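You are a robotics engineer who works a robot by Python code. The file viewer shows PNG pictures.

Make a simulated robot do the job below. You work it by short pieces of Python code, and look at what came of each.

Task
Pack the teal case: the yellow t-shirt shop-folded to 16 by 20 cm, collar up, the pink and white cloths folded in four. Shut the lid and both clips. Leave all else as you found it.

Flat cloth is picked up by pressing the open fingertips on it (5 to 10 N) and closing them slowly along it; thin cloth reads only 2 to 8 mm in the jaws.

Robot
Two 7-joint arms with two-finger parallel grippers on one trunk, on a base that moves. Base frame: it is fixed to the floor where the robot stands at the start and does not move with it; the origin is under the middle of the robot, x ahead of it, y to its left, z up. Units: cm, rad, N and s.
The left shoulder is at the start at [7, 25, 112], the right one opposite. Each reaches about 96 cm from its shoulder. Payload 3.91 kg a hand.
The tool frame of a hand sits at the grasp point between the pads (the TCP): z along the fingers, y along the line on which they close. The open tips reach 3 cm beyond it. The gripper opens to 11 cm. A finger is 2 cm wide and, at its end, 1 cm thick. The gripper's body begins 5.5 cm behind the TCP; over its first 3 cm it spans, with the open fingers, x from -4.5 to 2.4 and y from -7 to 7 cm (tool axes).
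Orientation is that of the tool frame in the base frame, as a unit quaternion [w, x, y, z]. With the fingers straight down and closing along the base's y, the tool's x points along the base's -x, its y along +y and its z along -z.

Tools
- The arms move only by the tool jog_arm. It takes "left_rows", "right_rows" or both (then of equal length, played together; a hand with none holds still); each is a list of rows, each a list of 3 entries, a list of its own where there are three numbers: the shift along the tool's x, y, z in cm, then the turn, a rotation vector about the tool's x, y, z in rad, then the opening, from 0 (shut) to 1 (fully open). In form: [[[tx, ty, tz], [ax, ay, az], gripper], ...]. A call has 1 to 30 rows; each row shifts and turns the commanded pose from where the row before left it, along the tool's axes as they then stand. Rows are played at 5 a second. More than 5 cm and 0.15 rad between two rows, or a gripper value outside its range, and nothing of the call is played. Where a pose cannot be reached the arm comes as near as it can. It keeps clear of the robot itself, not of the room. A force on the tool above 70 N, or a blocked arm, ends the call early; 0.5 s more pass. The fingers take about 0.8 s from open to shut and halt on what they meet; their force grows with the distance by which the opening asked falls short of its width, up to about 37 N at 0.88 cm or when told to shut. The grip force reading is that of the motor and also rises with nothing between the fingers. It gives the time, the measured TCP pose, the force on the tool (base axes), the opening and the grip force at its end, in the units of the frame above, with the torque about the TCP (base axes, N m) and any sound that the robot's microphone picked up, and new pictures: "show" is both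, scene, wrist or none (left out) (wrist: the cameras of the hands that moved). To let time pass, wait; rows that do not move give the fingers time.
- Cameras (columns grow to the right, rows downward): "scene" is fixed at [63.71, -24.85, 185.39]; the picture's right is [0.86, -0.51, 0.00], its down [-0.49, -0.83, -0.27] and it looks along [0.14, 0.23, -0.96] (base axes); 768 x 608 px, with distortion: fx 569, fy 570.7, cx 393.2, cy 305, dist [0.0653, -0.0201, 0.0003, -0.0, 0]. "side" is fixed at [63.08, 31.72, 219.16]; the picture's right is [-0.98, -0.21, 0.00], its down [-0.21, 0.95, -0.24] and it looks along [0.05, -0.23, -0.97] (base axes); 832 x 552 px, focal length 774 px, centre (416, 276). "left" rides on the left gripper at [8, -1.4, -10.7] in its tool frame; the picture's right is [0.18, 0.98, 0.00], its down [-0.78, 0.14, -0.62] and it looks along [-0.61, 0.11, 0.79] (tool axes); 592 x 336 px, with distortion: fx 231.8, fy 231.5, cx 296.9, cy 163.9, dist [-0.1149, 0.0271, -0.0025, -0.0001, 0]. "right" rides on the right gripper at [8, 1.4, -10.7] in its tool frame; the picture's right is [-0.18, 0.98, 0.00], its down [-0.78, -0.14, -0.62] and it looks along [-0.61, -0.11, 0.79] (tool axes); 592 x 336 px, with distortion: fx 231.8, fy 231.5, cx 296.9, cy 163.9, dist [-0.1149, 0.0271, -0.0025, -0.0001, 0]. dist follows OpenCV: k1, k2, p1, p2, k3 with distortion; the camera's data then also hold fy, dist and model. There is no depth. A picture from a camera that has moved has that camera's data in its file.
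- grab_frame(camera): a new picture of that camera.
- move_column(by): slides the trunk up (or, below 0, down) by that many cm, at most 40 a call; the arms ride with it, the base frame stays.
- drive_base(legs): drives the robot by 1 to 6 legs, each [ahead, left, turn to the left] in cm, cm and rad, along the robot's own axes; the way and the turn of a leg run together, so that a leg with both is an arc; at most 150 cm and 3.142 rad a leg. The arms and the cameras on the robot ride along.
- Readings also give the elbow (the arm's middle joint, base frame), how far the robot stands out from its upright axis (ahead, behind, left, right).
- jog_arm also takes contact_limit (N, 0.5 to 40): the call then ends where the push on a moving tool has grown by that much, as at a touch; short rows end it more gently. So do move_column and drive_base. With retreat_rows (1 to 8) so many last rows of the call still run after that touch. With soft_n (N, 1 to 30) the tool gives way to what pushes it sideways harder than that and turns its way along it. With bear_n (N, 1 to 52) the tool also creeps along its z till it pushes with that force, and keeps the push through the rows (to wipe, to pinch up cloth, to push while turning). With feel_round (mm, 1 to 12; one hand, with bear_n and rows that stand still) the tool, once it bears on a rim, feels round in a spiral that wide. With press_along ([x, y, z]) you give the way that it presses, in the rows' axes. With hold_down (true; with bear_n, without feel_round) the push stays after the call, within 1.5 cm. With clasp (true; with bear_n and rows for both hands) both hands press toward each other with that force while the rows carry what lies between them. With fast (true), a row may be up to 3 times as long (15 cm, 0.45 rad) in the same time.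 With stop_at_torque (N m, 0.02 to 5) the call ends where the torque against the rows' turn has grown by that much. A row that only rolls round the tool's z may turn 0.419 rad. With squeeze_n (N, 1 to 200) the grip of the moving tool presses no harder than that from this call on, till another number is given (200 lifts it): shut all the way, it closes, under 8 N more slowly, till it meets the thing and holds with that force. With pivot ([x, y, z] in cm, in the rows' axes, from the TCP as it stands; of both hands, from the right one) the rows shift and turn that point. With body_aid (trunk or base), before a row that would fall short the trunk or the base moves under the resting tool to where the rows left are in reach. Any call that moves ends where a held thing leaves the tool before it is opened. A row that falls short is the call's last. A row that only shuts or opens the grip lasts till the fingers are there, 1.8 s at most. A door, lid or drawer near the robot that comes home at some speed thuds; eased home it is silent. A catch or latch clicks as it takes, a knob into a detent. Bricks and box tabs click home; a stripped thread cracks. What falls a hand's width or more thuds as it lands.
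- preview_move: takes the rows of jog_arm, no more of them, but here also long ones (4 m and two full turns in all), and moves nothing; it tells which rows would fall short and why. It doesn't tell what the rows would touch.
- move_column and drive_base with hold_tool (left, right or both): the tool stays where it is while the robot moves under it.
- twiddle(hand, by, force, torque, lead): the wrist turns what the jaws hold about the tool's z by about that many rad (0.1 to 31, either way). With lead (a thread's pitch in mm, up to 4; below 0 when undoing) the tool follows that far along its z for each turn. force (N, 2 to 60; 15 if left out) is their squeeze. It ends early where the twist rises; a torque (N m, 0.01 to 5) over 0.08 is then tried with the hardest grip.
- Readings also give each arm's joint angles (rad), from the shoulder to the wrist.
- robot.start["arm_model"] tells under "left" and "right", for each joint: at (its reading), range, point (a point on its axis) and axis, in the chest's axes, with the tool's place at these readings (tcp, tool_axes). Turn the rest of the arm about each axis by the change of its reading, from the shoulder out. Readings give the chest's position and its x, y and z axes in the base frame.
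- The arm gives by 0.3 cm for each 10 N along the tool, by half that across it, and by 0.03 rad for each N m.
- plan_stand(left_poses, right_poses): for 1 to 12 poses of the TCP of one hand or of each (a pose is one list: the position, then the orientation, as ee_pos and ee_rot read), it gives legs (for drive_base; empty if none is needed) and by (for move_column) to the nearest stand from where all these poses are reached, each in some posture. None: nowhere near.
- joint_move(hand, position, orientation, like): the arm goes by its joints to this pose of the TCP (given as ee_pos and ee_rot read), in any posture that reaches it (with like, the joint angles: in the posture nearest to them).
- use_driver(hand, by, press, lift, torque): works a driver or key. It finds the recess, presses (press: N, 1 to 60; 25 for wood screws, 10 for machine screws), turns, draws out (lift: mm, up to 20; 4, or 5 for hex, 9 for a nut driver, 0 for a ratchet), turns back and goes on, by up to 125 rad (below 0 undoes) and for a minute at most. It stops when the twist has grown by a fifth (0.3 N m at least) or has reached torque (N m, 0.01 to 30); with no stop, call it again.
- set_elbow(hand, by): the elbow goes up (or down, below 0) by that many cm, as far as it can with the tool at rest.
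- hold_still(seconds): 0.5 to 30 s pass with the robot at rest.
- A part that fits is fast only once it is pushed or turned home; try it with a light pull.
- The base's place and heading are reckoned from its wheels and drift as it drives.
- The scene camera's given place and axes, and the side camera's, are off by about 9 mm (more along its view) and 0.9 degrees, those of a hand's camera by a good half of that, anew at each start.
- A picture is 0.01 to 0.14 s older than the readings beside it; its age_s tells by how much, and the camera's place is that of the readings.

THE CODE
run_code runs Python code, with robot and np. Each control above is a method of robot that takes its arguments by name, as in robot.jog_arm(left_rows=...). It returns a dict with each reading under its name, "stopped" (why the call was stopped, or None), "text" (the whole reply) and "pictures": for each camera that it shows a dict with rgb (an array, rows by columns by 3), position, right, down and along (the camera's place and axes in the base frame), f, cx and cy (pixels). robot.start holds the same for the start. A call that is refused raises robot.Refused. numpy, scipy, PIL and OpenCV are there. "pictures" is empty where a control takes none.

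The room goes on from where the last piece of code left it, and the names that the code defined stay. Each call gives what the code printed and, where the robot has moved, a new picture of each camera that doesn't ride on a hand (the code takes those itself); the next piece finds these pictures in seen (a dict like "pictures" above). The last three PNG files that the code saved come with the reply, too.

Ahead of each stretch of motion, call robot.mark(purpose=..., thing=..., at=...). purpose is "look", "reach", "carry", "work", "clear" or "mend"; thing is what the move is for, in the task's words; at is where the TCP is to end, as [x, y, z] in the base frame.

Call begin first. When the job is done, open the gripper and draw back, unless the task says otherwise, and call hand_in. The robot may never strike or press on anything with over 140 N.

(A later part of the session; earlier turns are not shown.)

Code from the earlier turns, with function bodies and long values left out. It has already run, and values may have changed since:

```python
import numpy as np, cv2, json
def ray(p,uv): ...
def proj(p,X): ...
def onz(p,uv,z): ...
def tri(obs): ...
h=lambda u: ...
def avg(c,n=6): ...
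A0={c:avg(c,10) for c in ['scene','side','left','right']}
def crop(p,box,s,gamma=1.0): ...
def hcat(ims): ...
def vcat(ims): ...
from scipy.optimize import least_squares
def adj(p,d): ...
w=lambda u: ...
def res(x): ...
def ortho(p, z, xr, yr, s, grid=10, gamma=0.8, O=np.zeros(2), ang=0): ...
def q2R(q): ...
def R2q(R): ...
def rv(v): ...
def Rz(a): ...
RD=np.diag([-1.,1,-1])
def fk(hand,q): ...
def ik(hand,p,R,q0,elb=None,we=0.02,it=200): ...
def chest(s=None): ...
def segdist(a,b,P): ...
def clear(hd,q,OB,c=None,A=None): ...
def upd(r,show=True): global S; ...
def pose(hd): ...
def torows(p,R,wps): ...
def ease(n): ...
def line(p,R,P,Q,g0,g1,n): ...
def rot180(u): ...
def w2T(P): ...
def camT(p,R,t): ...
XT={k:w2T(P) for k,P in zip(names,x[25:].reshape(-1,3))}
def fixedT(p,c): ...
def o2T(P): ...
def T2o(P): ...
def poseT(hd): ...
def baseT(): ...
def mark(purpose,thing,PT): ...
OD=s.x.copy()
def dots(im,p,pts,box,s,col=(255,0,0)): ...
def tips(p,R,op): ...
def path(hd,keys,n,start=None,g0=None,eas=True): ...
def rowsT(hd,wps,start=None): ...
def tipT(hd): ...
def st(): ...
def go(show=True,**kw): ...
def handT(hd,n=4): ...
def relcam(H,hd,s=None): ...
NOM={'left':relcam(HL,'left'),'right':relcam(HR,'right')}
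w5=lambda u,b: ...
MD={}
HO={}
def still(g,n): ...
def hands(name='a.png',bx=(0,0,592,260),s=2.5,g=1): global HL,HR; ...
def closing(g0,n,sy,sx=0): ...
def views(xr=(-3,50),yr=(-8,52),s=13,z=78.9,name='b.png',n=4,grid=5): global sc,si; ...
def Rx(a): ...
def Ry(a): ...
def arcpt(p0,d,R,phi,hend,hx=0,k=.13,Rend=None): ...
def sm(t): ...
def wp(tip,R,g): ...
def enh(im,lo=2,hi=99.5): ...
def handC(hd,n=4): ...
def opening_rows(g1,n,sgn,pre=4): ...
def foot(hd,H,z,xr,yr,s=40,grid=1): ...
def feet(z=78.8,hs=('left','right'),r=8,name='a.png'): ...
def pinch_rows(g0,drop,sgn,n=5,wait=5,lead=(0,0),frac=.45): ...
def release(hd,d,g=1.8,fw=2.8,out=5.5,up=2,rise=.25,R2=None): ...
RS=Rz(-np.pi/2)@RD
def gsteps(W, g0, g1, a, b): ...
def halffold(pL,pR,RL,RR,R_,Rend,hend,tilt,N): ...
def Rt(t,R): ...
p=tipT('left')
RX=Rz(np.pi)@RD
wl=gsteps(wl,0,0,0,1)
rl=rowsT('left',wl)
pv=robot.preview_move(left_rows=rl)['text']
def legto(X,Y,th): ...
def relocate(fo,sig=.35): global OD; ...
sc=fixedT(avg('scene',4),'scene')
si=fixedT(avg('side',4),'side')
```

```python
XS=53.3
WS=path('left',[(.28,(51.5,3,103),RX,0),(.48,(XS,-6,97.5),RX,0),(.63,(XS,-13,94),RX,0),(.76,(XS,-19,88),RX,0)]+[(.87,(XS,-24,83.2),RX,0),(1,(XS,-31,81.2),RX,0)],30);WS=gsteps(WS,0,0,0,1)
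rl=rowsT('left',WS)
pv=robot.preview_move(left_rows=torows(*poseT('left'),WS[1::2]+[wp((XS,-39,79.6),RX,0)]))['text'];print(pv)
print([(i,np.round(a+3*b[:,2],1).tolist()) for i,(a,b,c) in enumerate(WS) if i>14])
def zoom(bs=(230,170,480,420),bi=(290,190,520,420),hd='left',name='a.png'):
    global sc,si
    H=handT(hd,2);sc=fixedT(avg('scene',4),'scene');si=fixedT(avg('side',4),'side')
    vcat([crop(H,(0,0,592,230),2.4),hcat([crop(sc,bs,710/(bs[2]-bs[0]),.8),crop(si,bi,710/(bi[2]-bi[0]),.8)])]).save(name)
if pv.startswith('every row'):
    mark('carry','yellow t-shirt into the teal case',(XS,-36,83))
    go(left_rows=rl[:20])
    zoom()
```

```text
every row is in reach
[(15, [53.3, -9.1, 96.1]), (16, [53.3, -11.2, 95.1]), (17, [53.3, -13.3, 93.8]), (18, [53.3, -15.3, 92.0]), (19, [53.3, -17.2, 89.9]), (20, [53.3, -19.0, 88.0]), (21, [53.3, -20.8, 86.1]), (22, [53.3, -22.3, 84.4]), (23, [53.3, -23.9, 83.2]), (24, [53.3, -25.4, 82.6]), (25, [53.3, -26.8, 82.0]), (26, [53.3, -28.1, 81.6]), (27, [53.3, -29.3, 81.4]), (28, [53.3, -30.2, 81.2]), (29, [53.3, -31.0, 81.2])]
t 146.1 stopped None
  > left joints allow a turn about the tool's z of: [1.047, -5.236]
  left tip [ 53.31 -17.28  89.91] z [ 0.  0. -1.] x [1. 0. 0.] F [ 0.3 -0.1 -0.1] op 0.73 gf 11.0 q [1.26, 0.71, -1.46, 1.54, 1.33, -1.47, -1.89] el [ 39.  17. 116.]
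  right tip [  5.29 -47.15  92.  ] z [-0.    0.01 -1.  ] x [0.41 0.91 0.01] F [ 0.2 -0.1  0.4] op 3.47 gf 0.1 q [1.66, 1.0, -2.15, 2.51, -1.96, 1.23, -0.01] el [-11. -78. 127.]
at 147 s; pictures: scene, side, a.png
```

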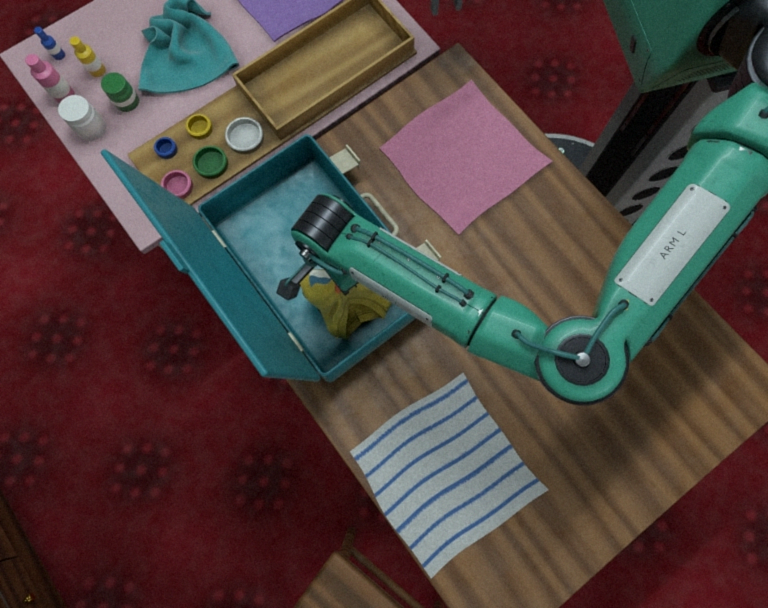

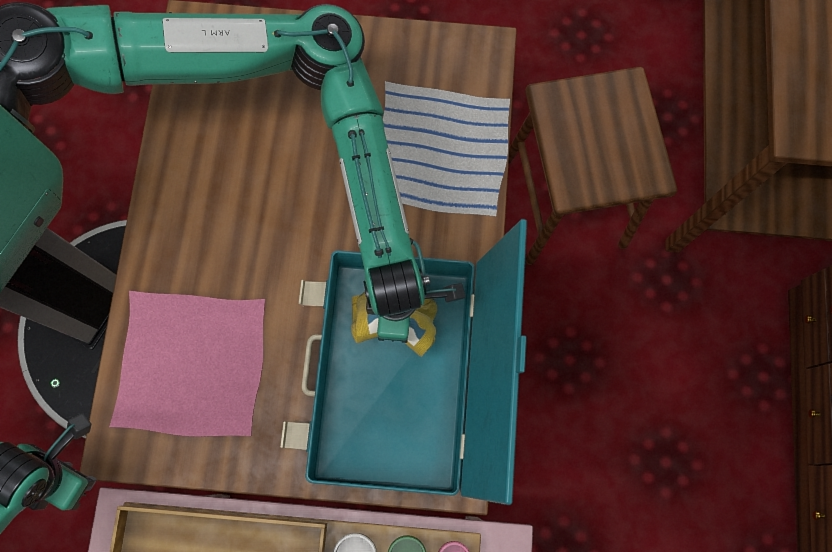

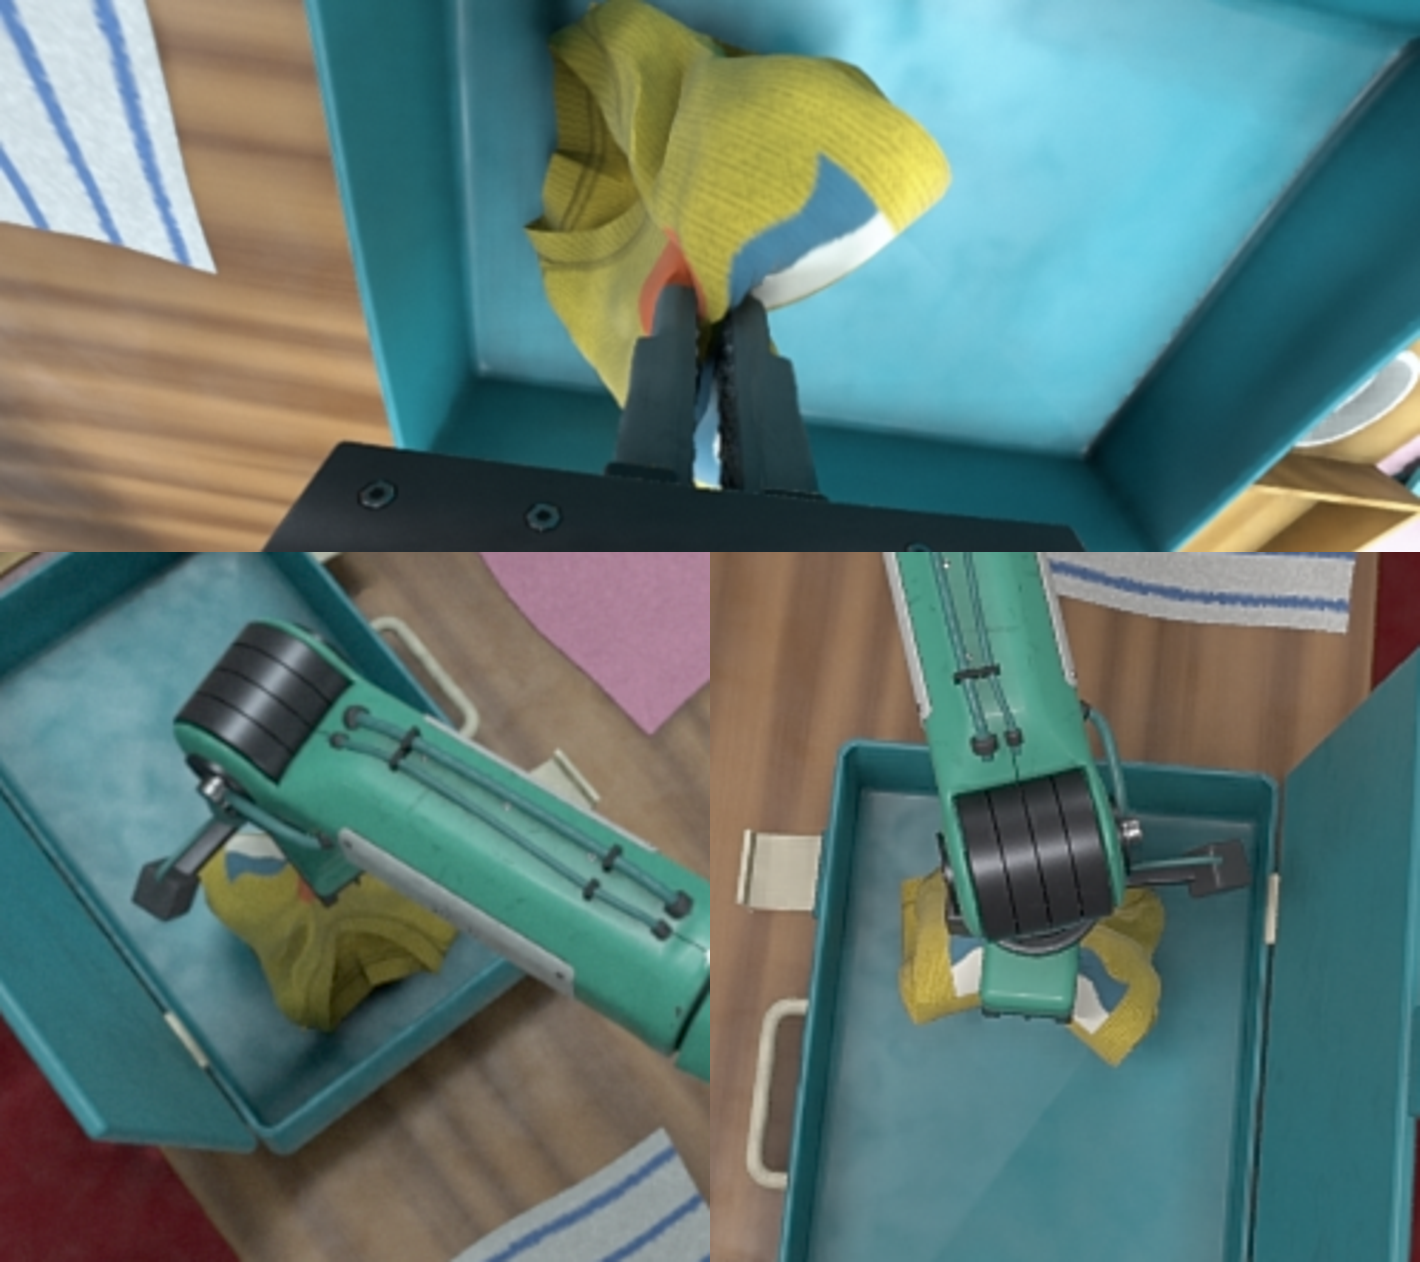

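```python
WS=path('left',[(.4,(XS,-26,87),RX,0),(.75,(XS,-32.5,83),RX,0),(1,(XS,-35.5,81.3),RX,0)],14);WS=gsteps(WS,0,0,0,1)
go(left_rows=rowsT('left',WS))
zoom(bs=(190,130,440,380),bi=(290,260,520,490))
```

```text
t 150.3 stopped None
  > left joints allow a turn about the tool's z of: [1.047, -5.061]
  left tip [ 53.2  -35.6   81.45] z [-0. -0. -1.] x [ 1. -0. -0.] F [0.2 0.3 0.3] op 0.73 gf 10.9 q [1.2, 0.22, -1.49, 0.98, 1.27, -1.36, -1.94] el [ 38.  -2. 112.]
  right tip [  5.22 -47.17  92.  ] z [-0.    0.01 -1.  ] x [0.41 0.91 0.01] F [0.3 0.2 0.2] op 3.47 gf 0.0 q [1.67, 1.0, -2.15, 2.51, -1.96, 1.24, -0.02] el [-11. -78. 127.]
at 152 s; pictures: scene, side, a.png
```

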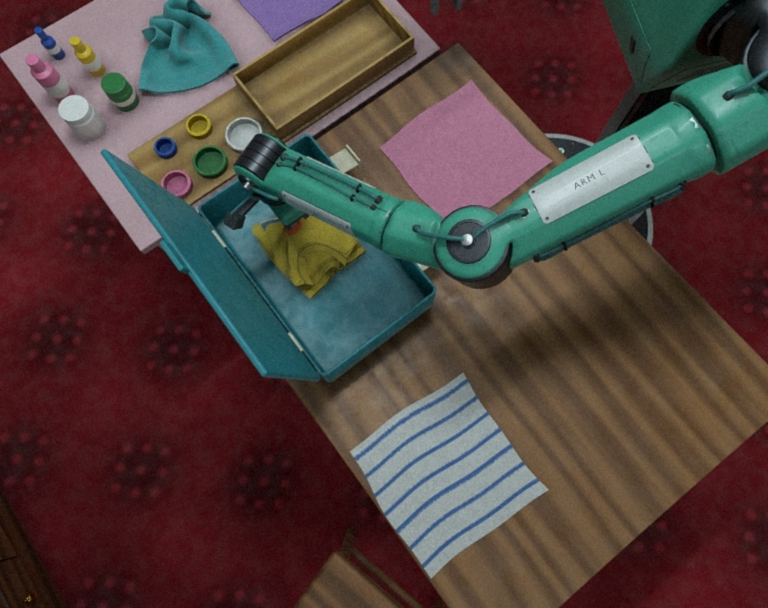

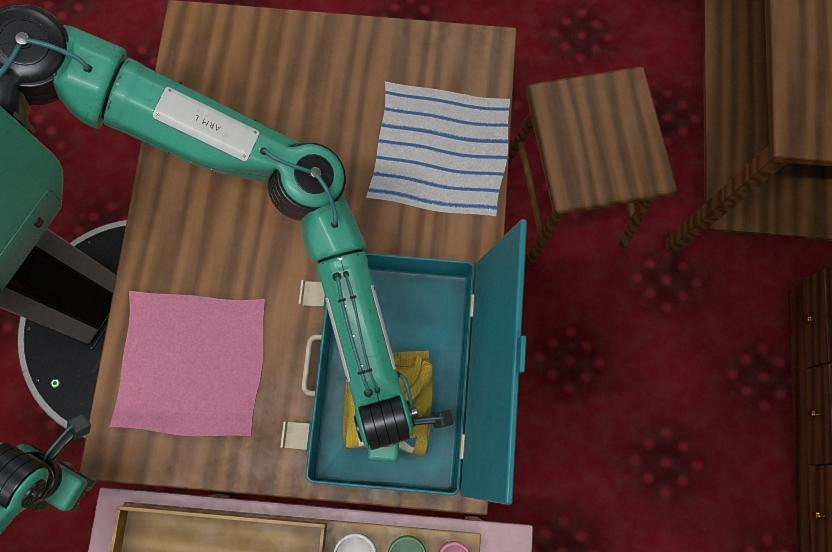

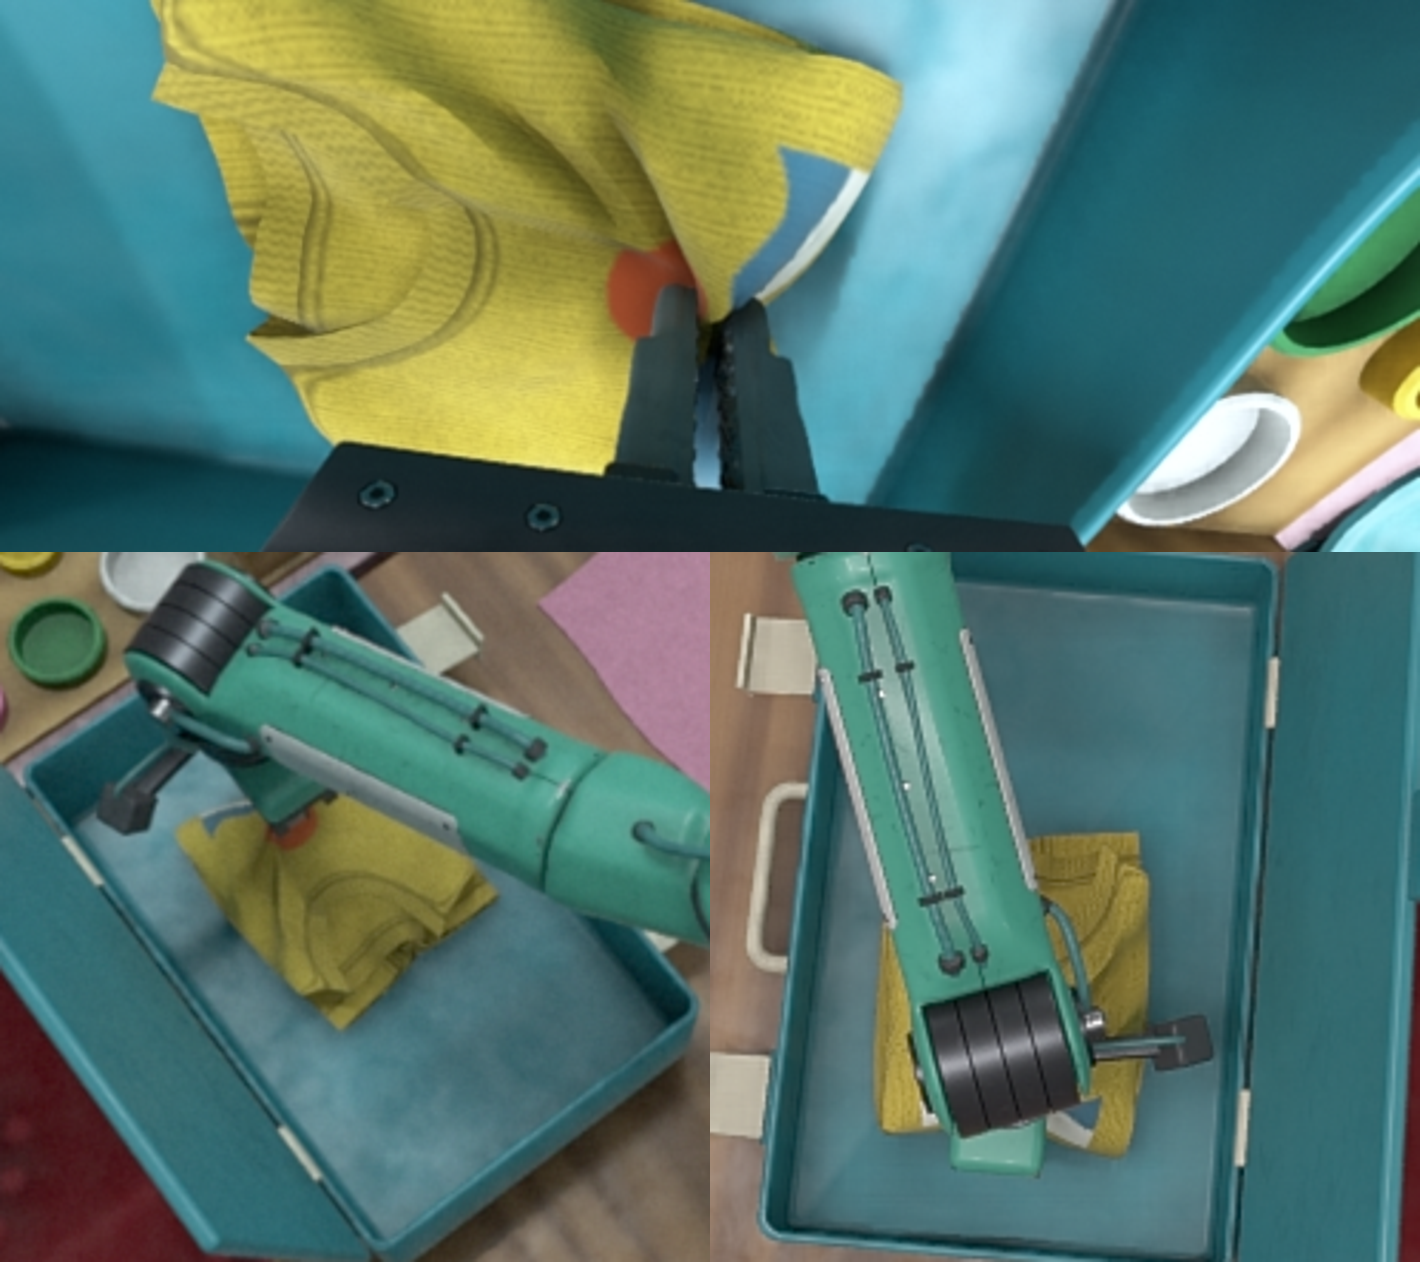

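```python
RXg=Rx(np.radians(2.5))@RX   # leading (-Y) finger a little lower
print(RXg[:,1].round(3))
WS=path('left',[(1,(XS,-36.9,79.95),RXg,0)],4);WS=gsteps(WS,0,0,0,1)
go(left_rows=rowsT('left',WS),show=False)
def unpinch(g0,g1,n,sgn,pre=5):
    s=sgn*(g1-g0)/2/n
    rows=still(0,pre-1)+[[[0,s*.5,0],[0,0,0],0]]
    for i in range(n): rows.append([[0,s*(1 if i<n-1 else .5),0],[0,0,0],(g0+(g1-g0)*(i+1)/n)/11])
    return rows
mark('clear','yellow t-shirt: spread and let go',(XS,-38.7,82.5))
go(left_rows=unpinch(.7,4.4,7,1),bear_n=4)
zoom(bs=(190,130,440,380),bi=(290,260,520,490))
```

```text
[-0.    -0.999 -0.044]
t 153.5 stopped None
  > left joints allow a turn about the tool's z of: [1.047, -5.061]
t 156.4 stopped None
  > left joints allow a turn about the tool's z of: [0.873, -5.061]
  left tip [ 53.33 -38.62  79.7 ] z [-0.    0.05 -1.  ] x [ 1.  0. -0.] F [-0.   1.   2.9] op 4.37 gf 0.6 q [1.2, 0.06, -1.5, 0.74, 1.26, -1.37, -2.01] el [ 36.  -8. 111.]
  right tip [  5.21 -47.14  92.01] z [-0.    0.01 -1.  ] x [0.41 0.91 0.01] F [0.2 0.1 0. ] op 3.47 gf 0.1 q [1.67, 1.0, -2.15, 2.51, -1.96, 1.24, -0.01] el [-11. -78. 127.]
at 158 s; pictures: scene, side, a.png
```

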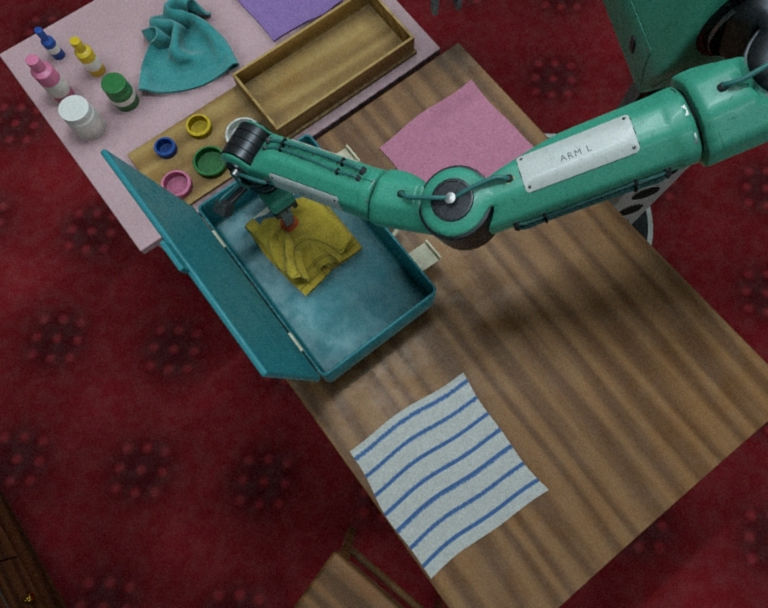

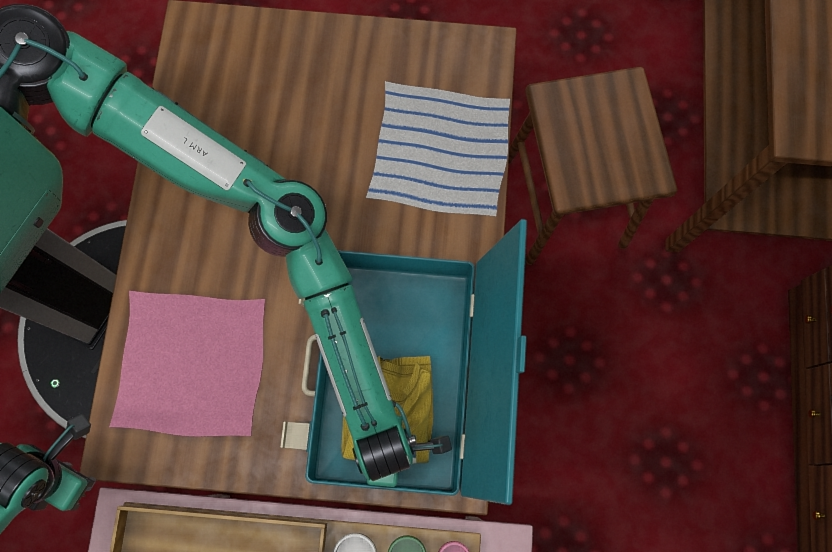

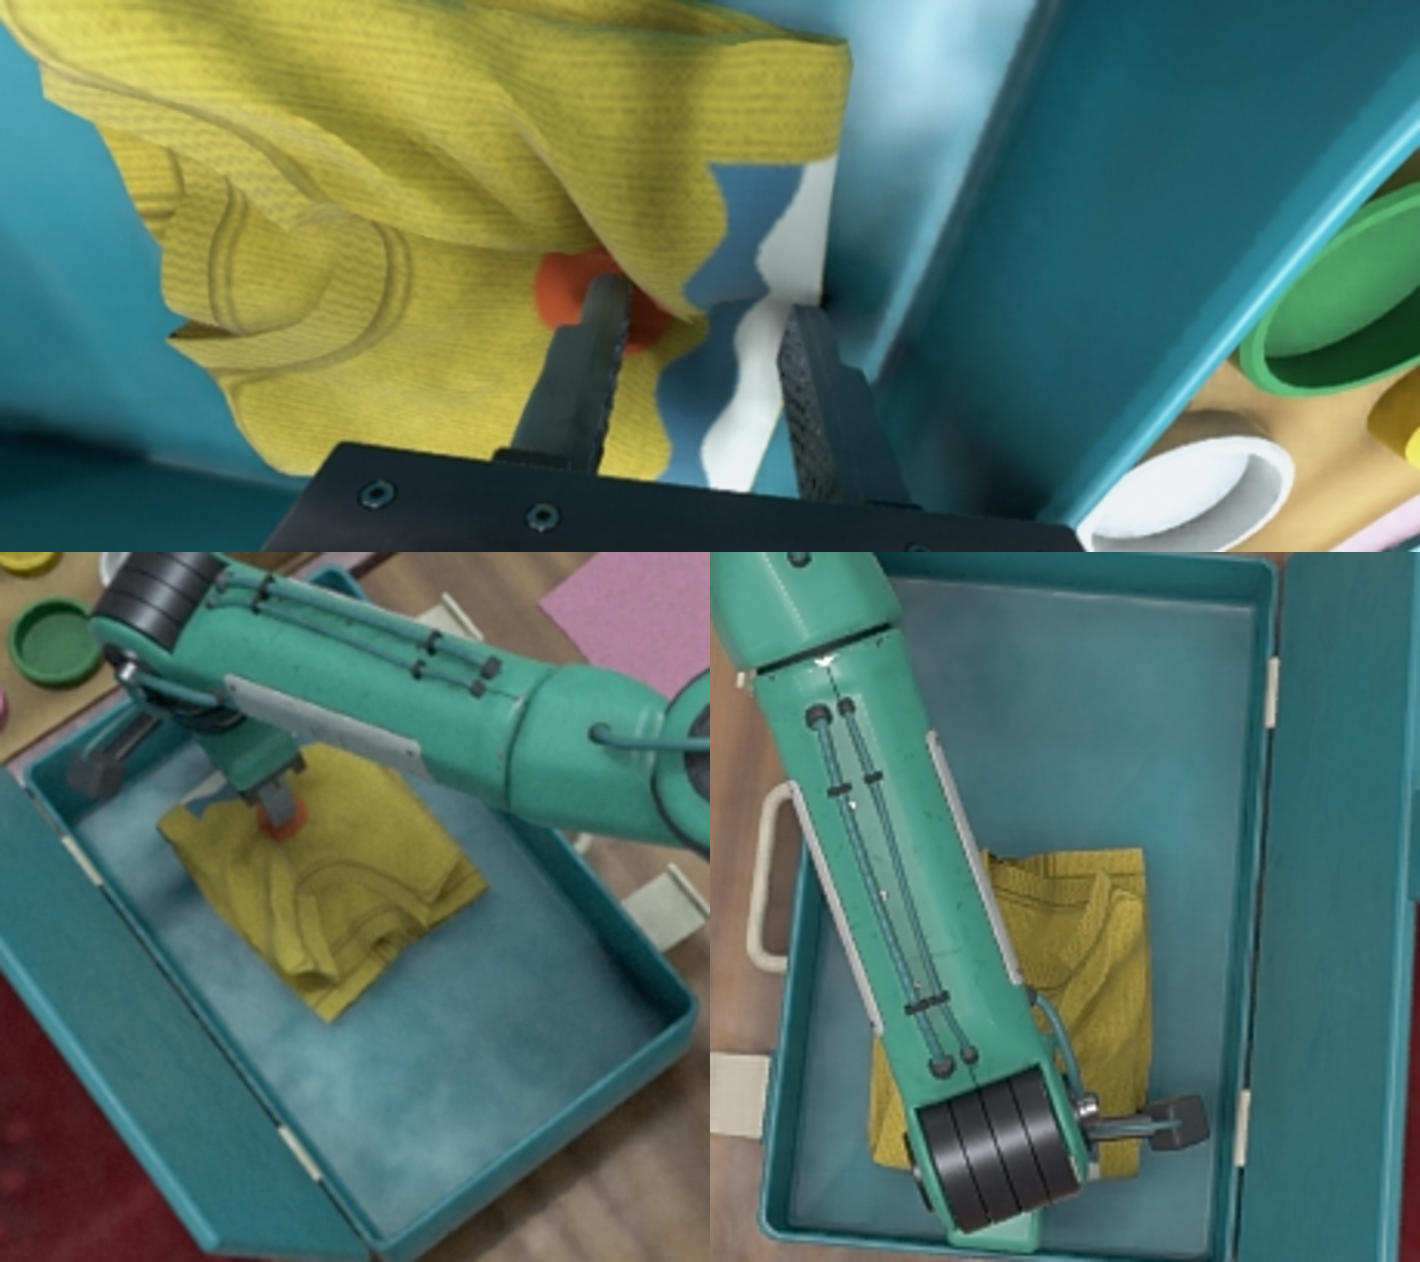

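```python
p=tipT('left')
WS=path('left',[(.35,p+[0,.2,4],RX,4.4),(1,(50,-31,95),RX,4.4)],10);WS=gsteps(WS,4.4,4.4,0,1)
mark('clear','yellow t-shirt',WS[-1][0])
go(left_rows=rowsT('left',WS))
def caseview(z=79.8,xr=(40,66),yr=(-46,-16),s=24,hd='left',name='a.png'):
    global sc,si
    sc=fixedT(avg('scene',8),'scene');si=fixedT(avg('side',8),'side')
    ims=[ortho(c,z,xr,yr,s,2) for c in(sc,si)]
    if hd:
        H=handC(hd,6);ims2=[ortho(H,z,xr,yr,s,2),crop(H,(100,0,500,230),ims[0].width/400)]
        vcat([hcat(ims),hcat(ims2)]).save(name)
    else: hcat(ims).save(name)
caseview()
```

```text
t 161.2 stopped None
  > left joints allow a turn about the tool's z of: [1.222, -5.061]
  left tip [ 49.97 -31.02  94.8 ] z [ 0. -0. -1.] x [1. 0. 0.] F [ 0.3  0.1 -0.1] op 4.37 gf 0.1 q [1.33, 0.42, -1.42, 1.4, 1.34, -1.58, -1.75] el [ 41.   5. 117.]
  right tip [  5.23 -47.13  92.01] z [-0.    0.01 -1.  ] x [0.41 0.91 0.01] F [ 0.4 -0.2  0. ] op 3.47 gf 0.0 q [1.67, 1.0, -2.15, 2.51, -1.96, 1.24, -0.02] el [-11. -78. 127.]
at 161 s; pictures: scene, side, a.png
```

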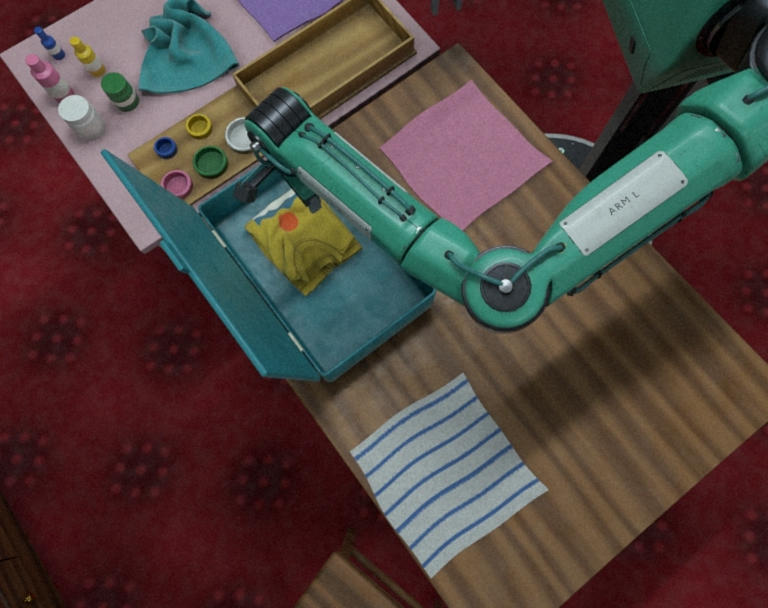

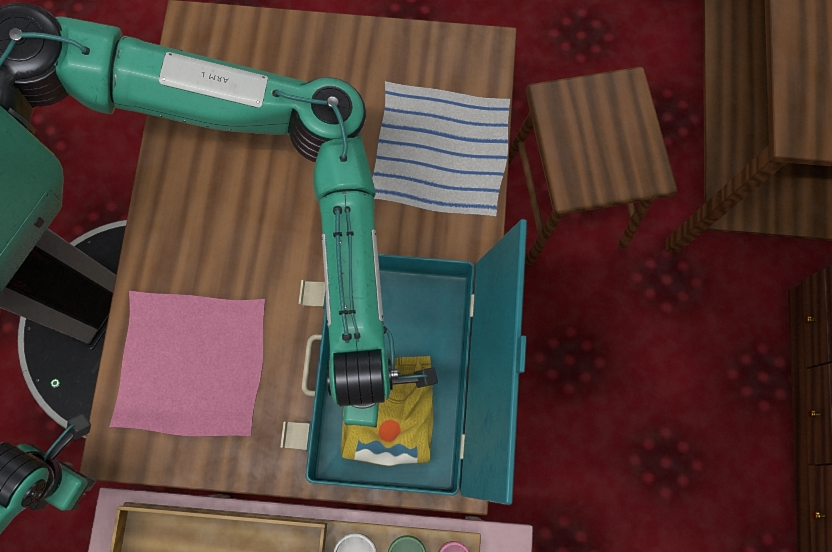

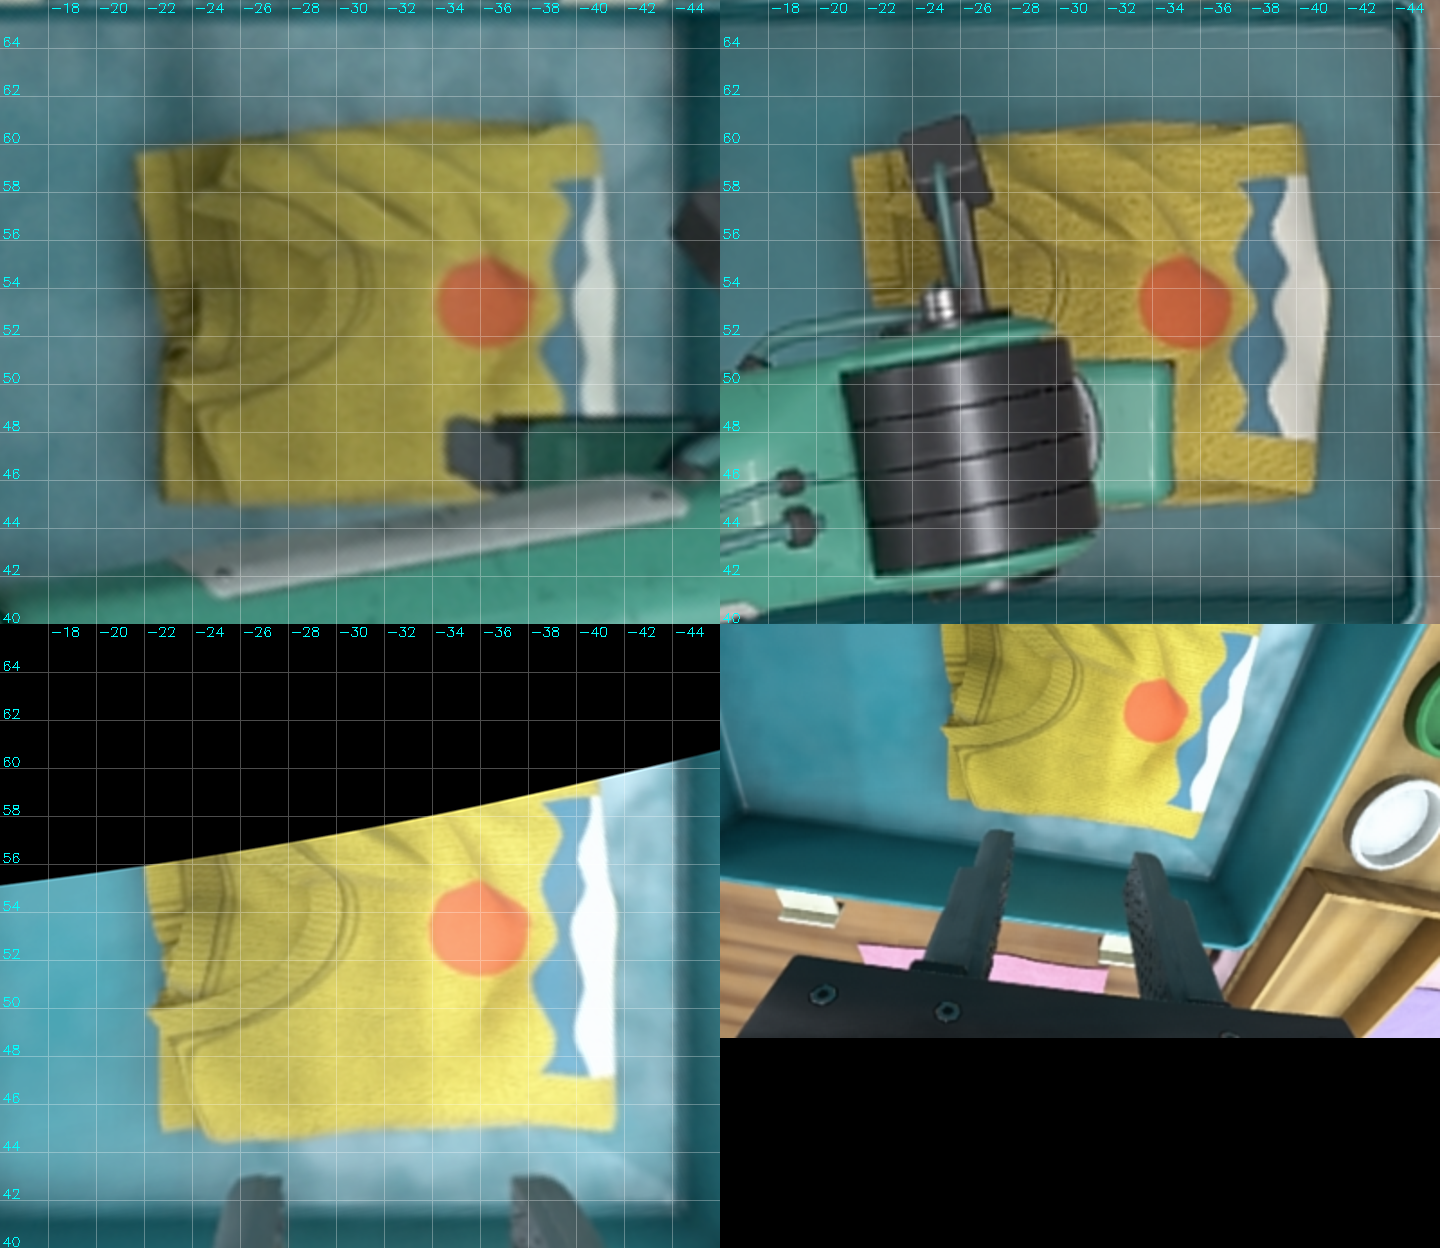

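```python
def outline(cam,kind,xr,yr,z=78.7,s=10):
    im=np.array(ortho(cam,z,xr,yr,s,0,1.0)).astype(float);im=cv2.GaussianBlur(im,(0,0),1)
    r,g,b=im[...,0],im[...,1],im[...,2]
    m={'pink':(b-g>5)&(r-g>25)&(b>75),'white':(b>r-12)&(b>90)&(r>45)}[kind]
    m=cv2.morphologyEx(m.astype(np.uint8),cv2.MORPH_CLOSE,np.ones((5,5)))
    c=max(cv2.findContours(m,cv2.RETR_EXTERNAL,cv2.CHAIN_APPROX_NONE)[0],key=cv2.contourArea)[:,0,:]
    return np.stack([xr[1]-c[:,1]/s,yr[1]-c[:,0]/s],1)
def mids(O):
    lo,hi=O.min(0),O.max(0);out={}
    for ax in(0,1):
        ts=np.linspace(lo[ax]+1.5,hi[ax]-1.5,9);rows=[]
        for t in ts:
            v=O[abs(O[:,ax]-t)<.15][:,1-ax];rows.append((t,v.min(),v.max()))
        rows=np.array(rows);k=np.polyfit(rows[:,0],rows[:,1:].mean(1),1);out[ax]=k
        print('along','XY'[ax],'mid line',k.round(3),'ends',np.polyval(k,ts[[0,-1]]).round(2),'lo',rows[:,1].round(1),'hi',rows[:,2].round(1))
    return out
S0c,S0i=fixedT(A0['scene'],'scene'),fixedT(A0['side'],'side')
for nm,xr,yr in(('pink',(0,33),(-43,-9)),('white',(43.6,72),(3,37))):
    for c in(S0c,S0i): print(nm);mids(outline(c,nm,xr,yr))
```

```text
pink
along X mid line [ 1.3000e-02 -2.6721e+01] ends [-26.66 -26.37] lo [-39.  -38.9 -39.  -39.2 -39.5 -39.4 -39.1 -38.7 -38.5] hi [-14.1 -14.1 -14.1 -13.9 -14.  -14.1 -14.2 -13.9 -13.6]
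along Y mid line [-0.027 15.635] ends [16.67 16.05] lo [3.8 4.1 4.3 4.1 4.  3.9 3.9 3.7 3.1] hi [28.9 28.8 28.9 29.2 29.3 29.2 28.7 28.4 28.2]
pink
along X mid line [ 1.4000e-02 -2.6574e+01] ends [-26.51 -26.18] lo [-38.8 -38.7 -38.7 -39.  -39.2 -39.1 -38.8 -38.5 -38.3] hi [-14.  -14.  -14.  -13.9 -13.9 -14.  -14.1 -13.8 -13.4]
along Y mid line [-0.03  15.489] ends [16.64 15.94] lo [3.8 4.1 4.2 4.1 3.9 3.9 3.9 3.6 3. ] hi [28.9 28.7 28.8 29.1 29.2 29.  28.6 28.3 28.1]
white
along X mid line [-0.072 23.694] ends [20.36 18.66] lo [8.1 8.  7.5 7.  6.6 6.5 6.6 6.6 6.7] hi [32.9 32.6 32.4 32.2 32.  31.7 31.3 31.2 31.3]
along Y mid line [5.7000e-02 5.7483e+01] ends [57.94 59.26] lo [45.3 45.4 45.9 46.  46.1 46.4 46.7 46.8 46.5] hi [70.2 70.3 70.8 71.3 71.6 71.5 71.3 71.4 71.3]
white
along X mid line [-0.067 23.519] ends [20.42 18.86] lo [8.3 8.2 7.7 7.2 6.8 6.8 6.9 6.9 7.3] hi [32.9 32.6 32.3 32.2 32.  31.7 31.3 31.2 31.2]
along Y mid line [5.500e-02 5.738e+01] ends [57.83 59.09] lo [45.4 45.4 45.9 45.9 46.  46.4 46.7 46.7 46.4] hi [70.  70.1 70.4 71.  71.3 71.4 71.2 71.1 71. ]
at 161 s; pictures: none, as the robot has not moved
```

```python
def cmd(hd,P): return np.array([P[0]-HO[hd][0],P[1]-HO[hd][1],P[2]])
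gL,gR=cmd('left',(26.5,-26.3,80.3)),cmd('right',(6.7,-26.55,80))
wl=path('left',[(.55,(33,-27,92),RX,3.5),(1,gL,RX,3.5)],16);wl=gsteps(wl,4.4,3.5,2,3)
wr=path('right',[(.6,(7,-31,87),Rz(.35)@RX,3.5),(1,gR,RX,3.5)],16);wr=gsteps(wr,3.5,3.5,0,1)
def hanglay(p,R,d,side,H,back,run,tilt,n,zend,hd):
    # lift from p, then lay along d
    d=np.array(d,float);side=np.array(side,float);z=np.array([0,0,1.]);ax=np.cross(z,d)
    T=lambda t:rv(ax*np.radians(t))@R
    b=p-back*d+side
    keys=[(.2,p+z*H*.5+(b-p)*.35,R,0),(.42,b+z*H,R,0),(.58,b+d*3.5+z*(H-2.2),T(tilt*.2),0),(.74,b+d*run*.55+z*(H-6.3),T(tilt*.55),0),(.9,b+d*run*.9+z*(zend+1.4),T(tilt*.92),0),(1,b+d*run+z*zend,T(tilt),0)]
    return gsteps(path(hd,keys,n,start=(p-3*R[:,2],R),g0=0),0,0,0,1)
FL=hanglay(gL-[0,0,1.8],RX,(0,-1,0),(2,0,0),13,5,16,25,12,.9,'left');FR=hanglay(gR-[0,0,1.8],RX,(0,-1,0),(2,0,0),13,5,16,25,12,.9,'right')
print(FL[-1][1][:,2].round(2))
print(robot.preview_move(left_rows=torows(*poseT('left'),wl+FL),right_rows=torows(*poseT('right'),wr+FR))['text'])
rl,rr=rowsT('left',wl),rowsT('right',wr)
pv=robot.preview_move(left_rows=rl,right_rows=rr)['text'];print(pv)
```

```text
[ 0.    0.42 -0.91]
every row is in reach
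every row is in reach
at 161 s; pictures: scene, side
```

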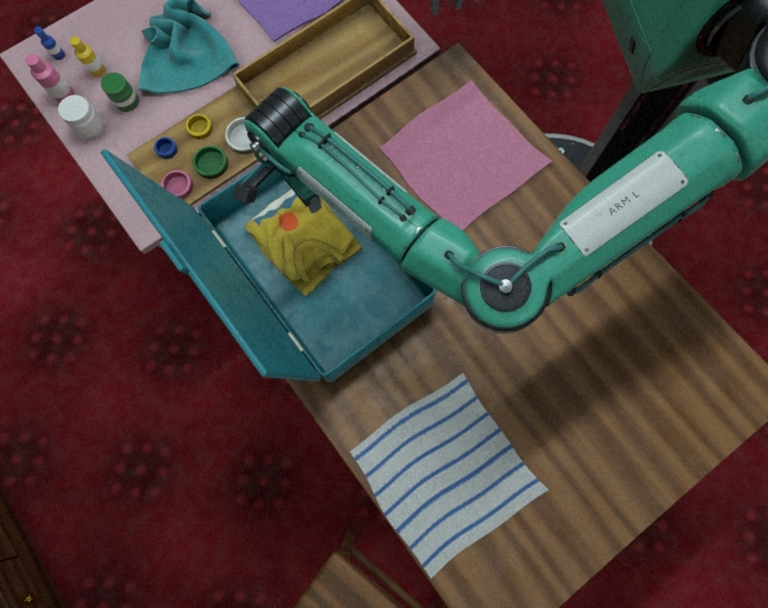

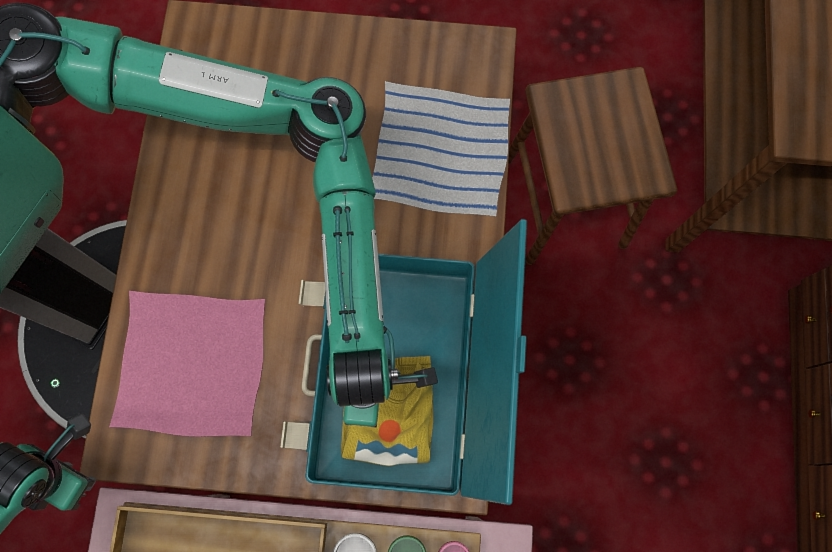

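```python
mark('reach','pink cloth: middle line',wl[-1][0])
go(left_rows=rl,right_rows=rr)
def feet2(z,xr,yr,s=22,hs=('left','right'),name='a.png'):
    global HC
    HC={hd:handC(hd) for hd in hs}
    vcat([foot(hd,HC[hd],z,xr[i] if isinstance(xr[0],tuple) else xr,yr,s,2) for i,hd in enumerate(hs)]).save(name)
feet2(78.7,((18,34),(-1,15)),(-44,-10),40)
caseview(hd=None,name='b.png')
```

```text
t 165.5 stopped None
  > left joints allow a turn about the tool's z of: [1.92, -4.887]
  > right joints allow a turn about the tool's z of: [2.094, -5.236]
  left tip [ 26.96 -26.4   80.45] z [ 0.  0. -1.] x [ 1. -0.  0.] F [0.  0.1 0.1] op 3.47 gf 0.0 q [1.04, 0.47, -1.61, 1.92, 1.02, -1.48, -1.23] el [ 37.   9. 107.]
  right tip [  6.34 -26.41  79.98] z [ 0.  0. -1.] x [1. 0. 0.] F [0.2 0.  0.2] op 3.47 gf 0.1 q [1.1, 0.34, -1.99, 2.27, -2.29, 1.46, 1.64] el [  7. -63. 107.]
at 166 s; pictures: scene, side, a.png, b.png
```

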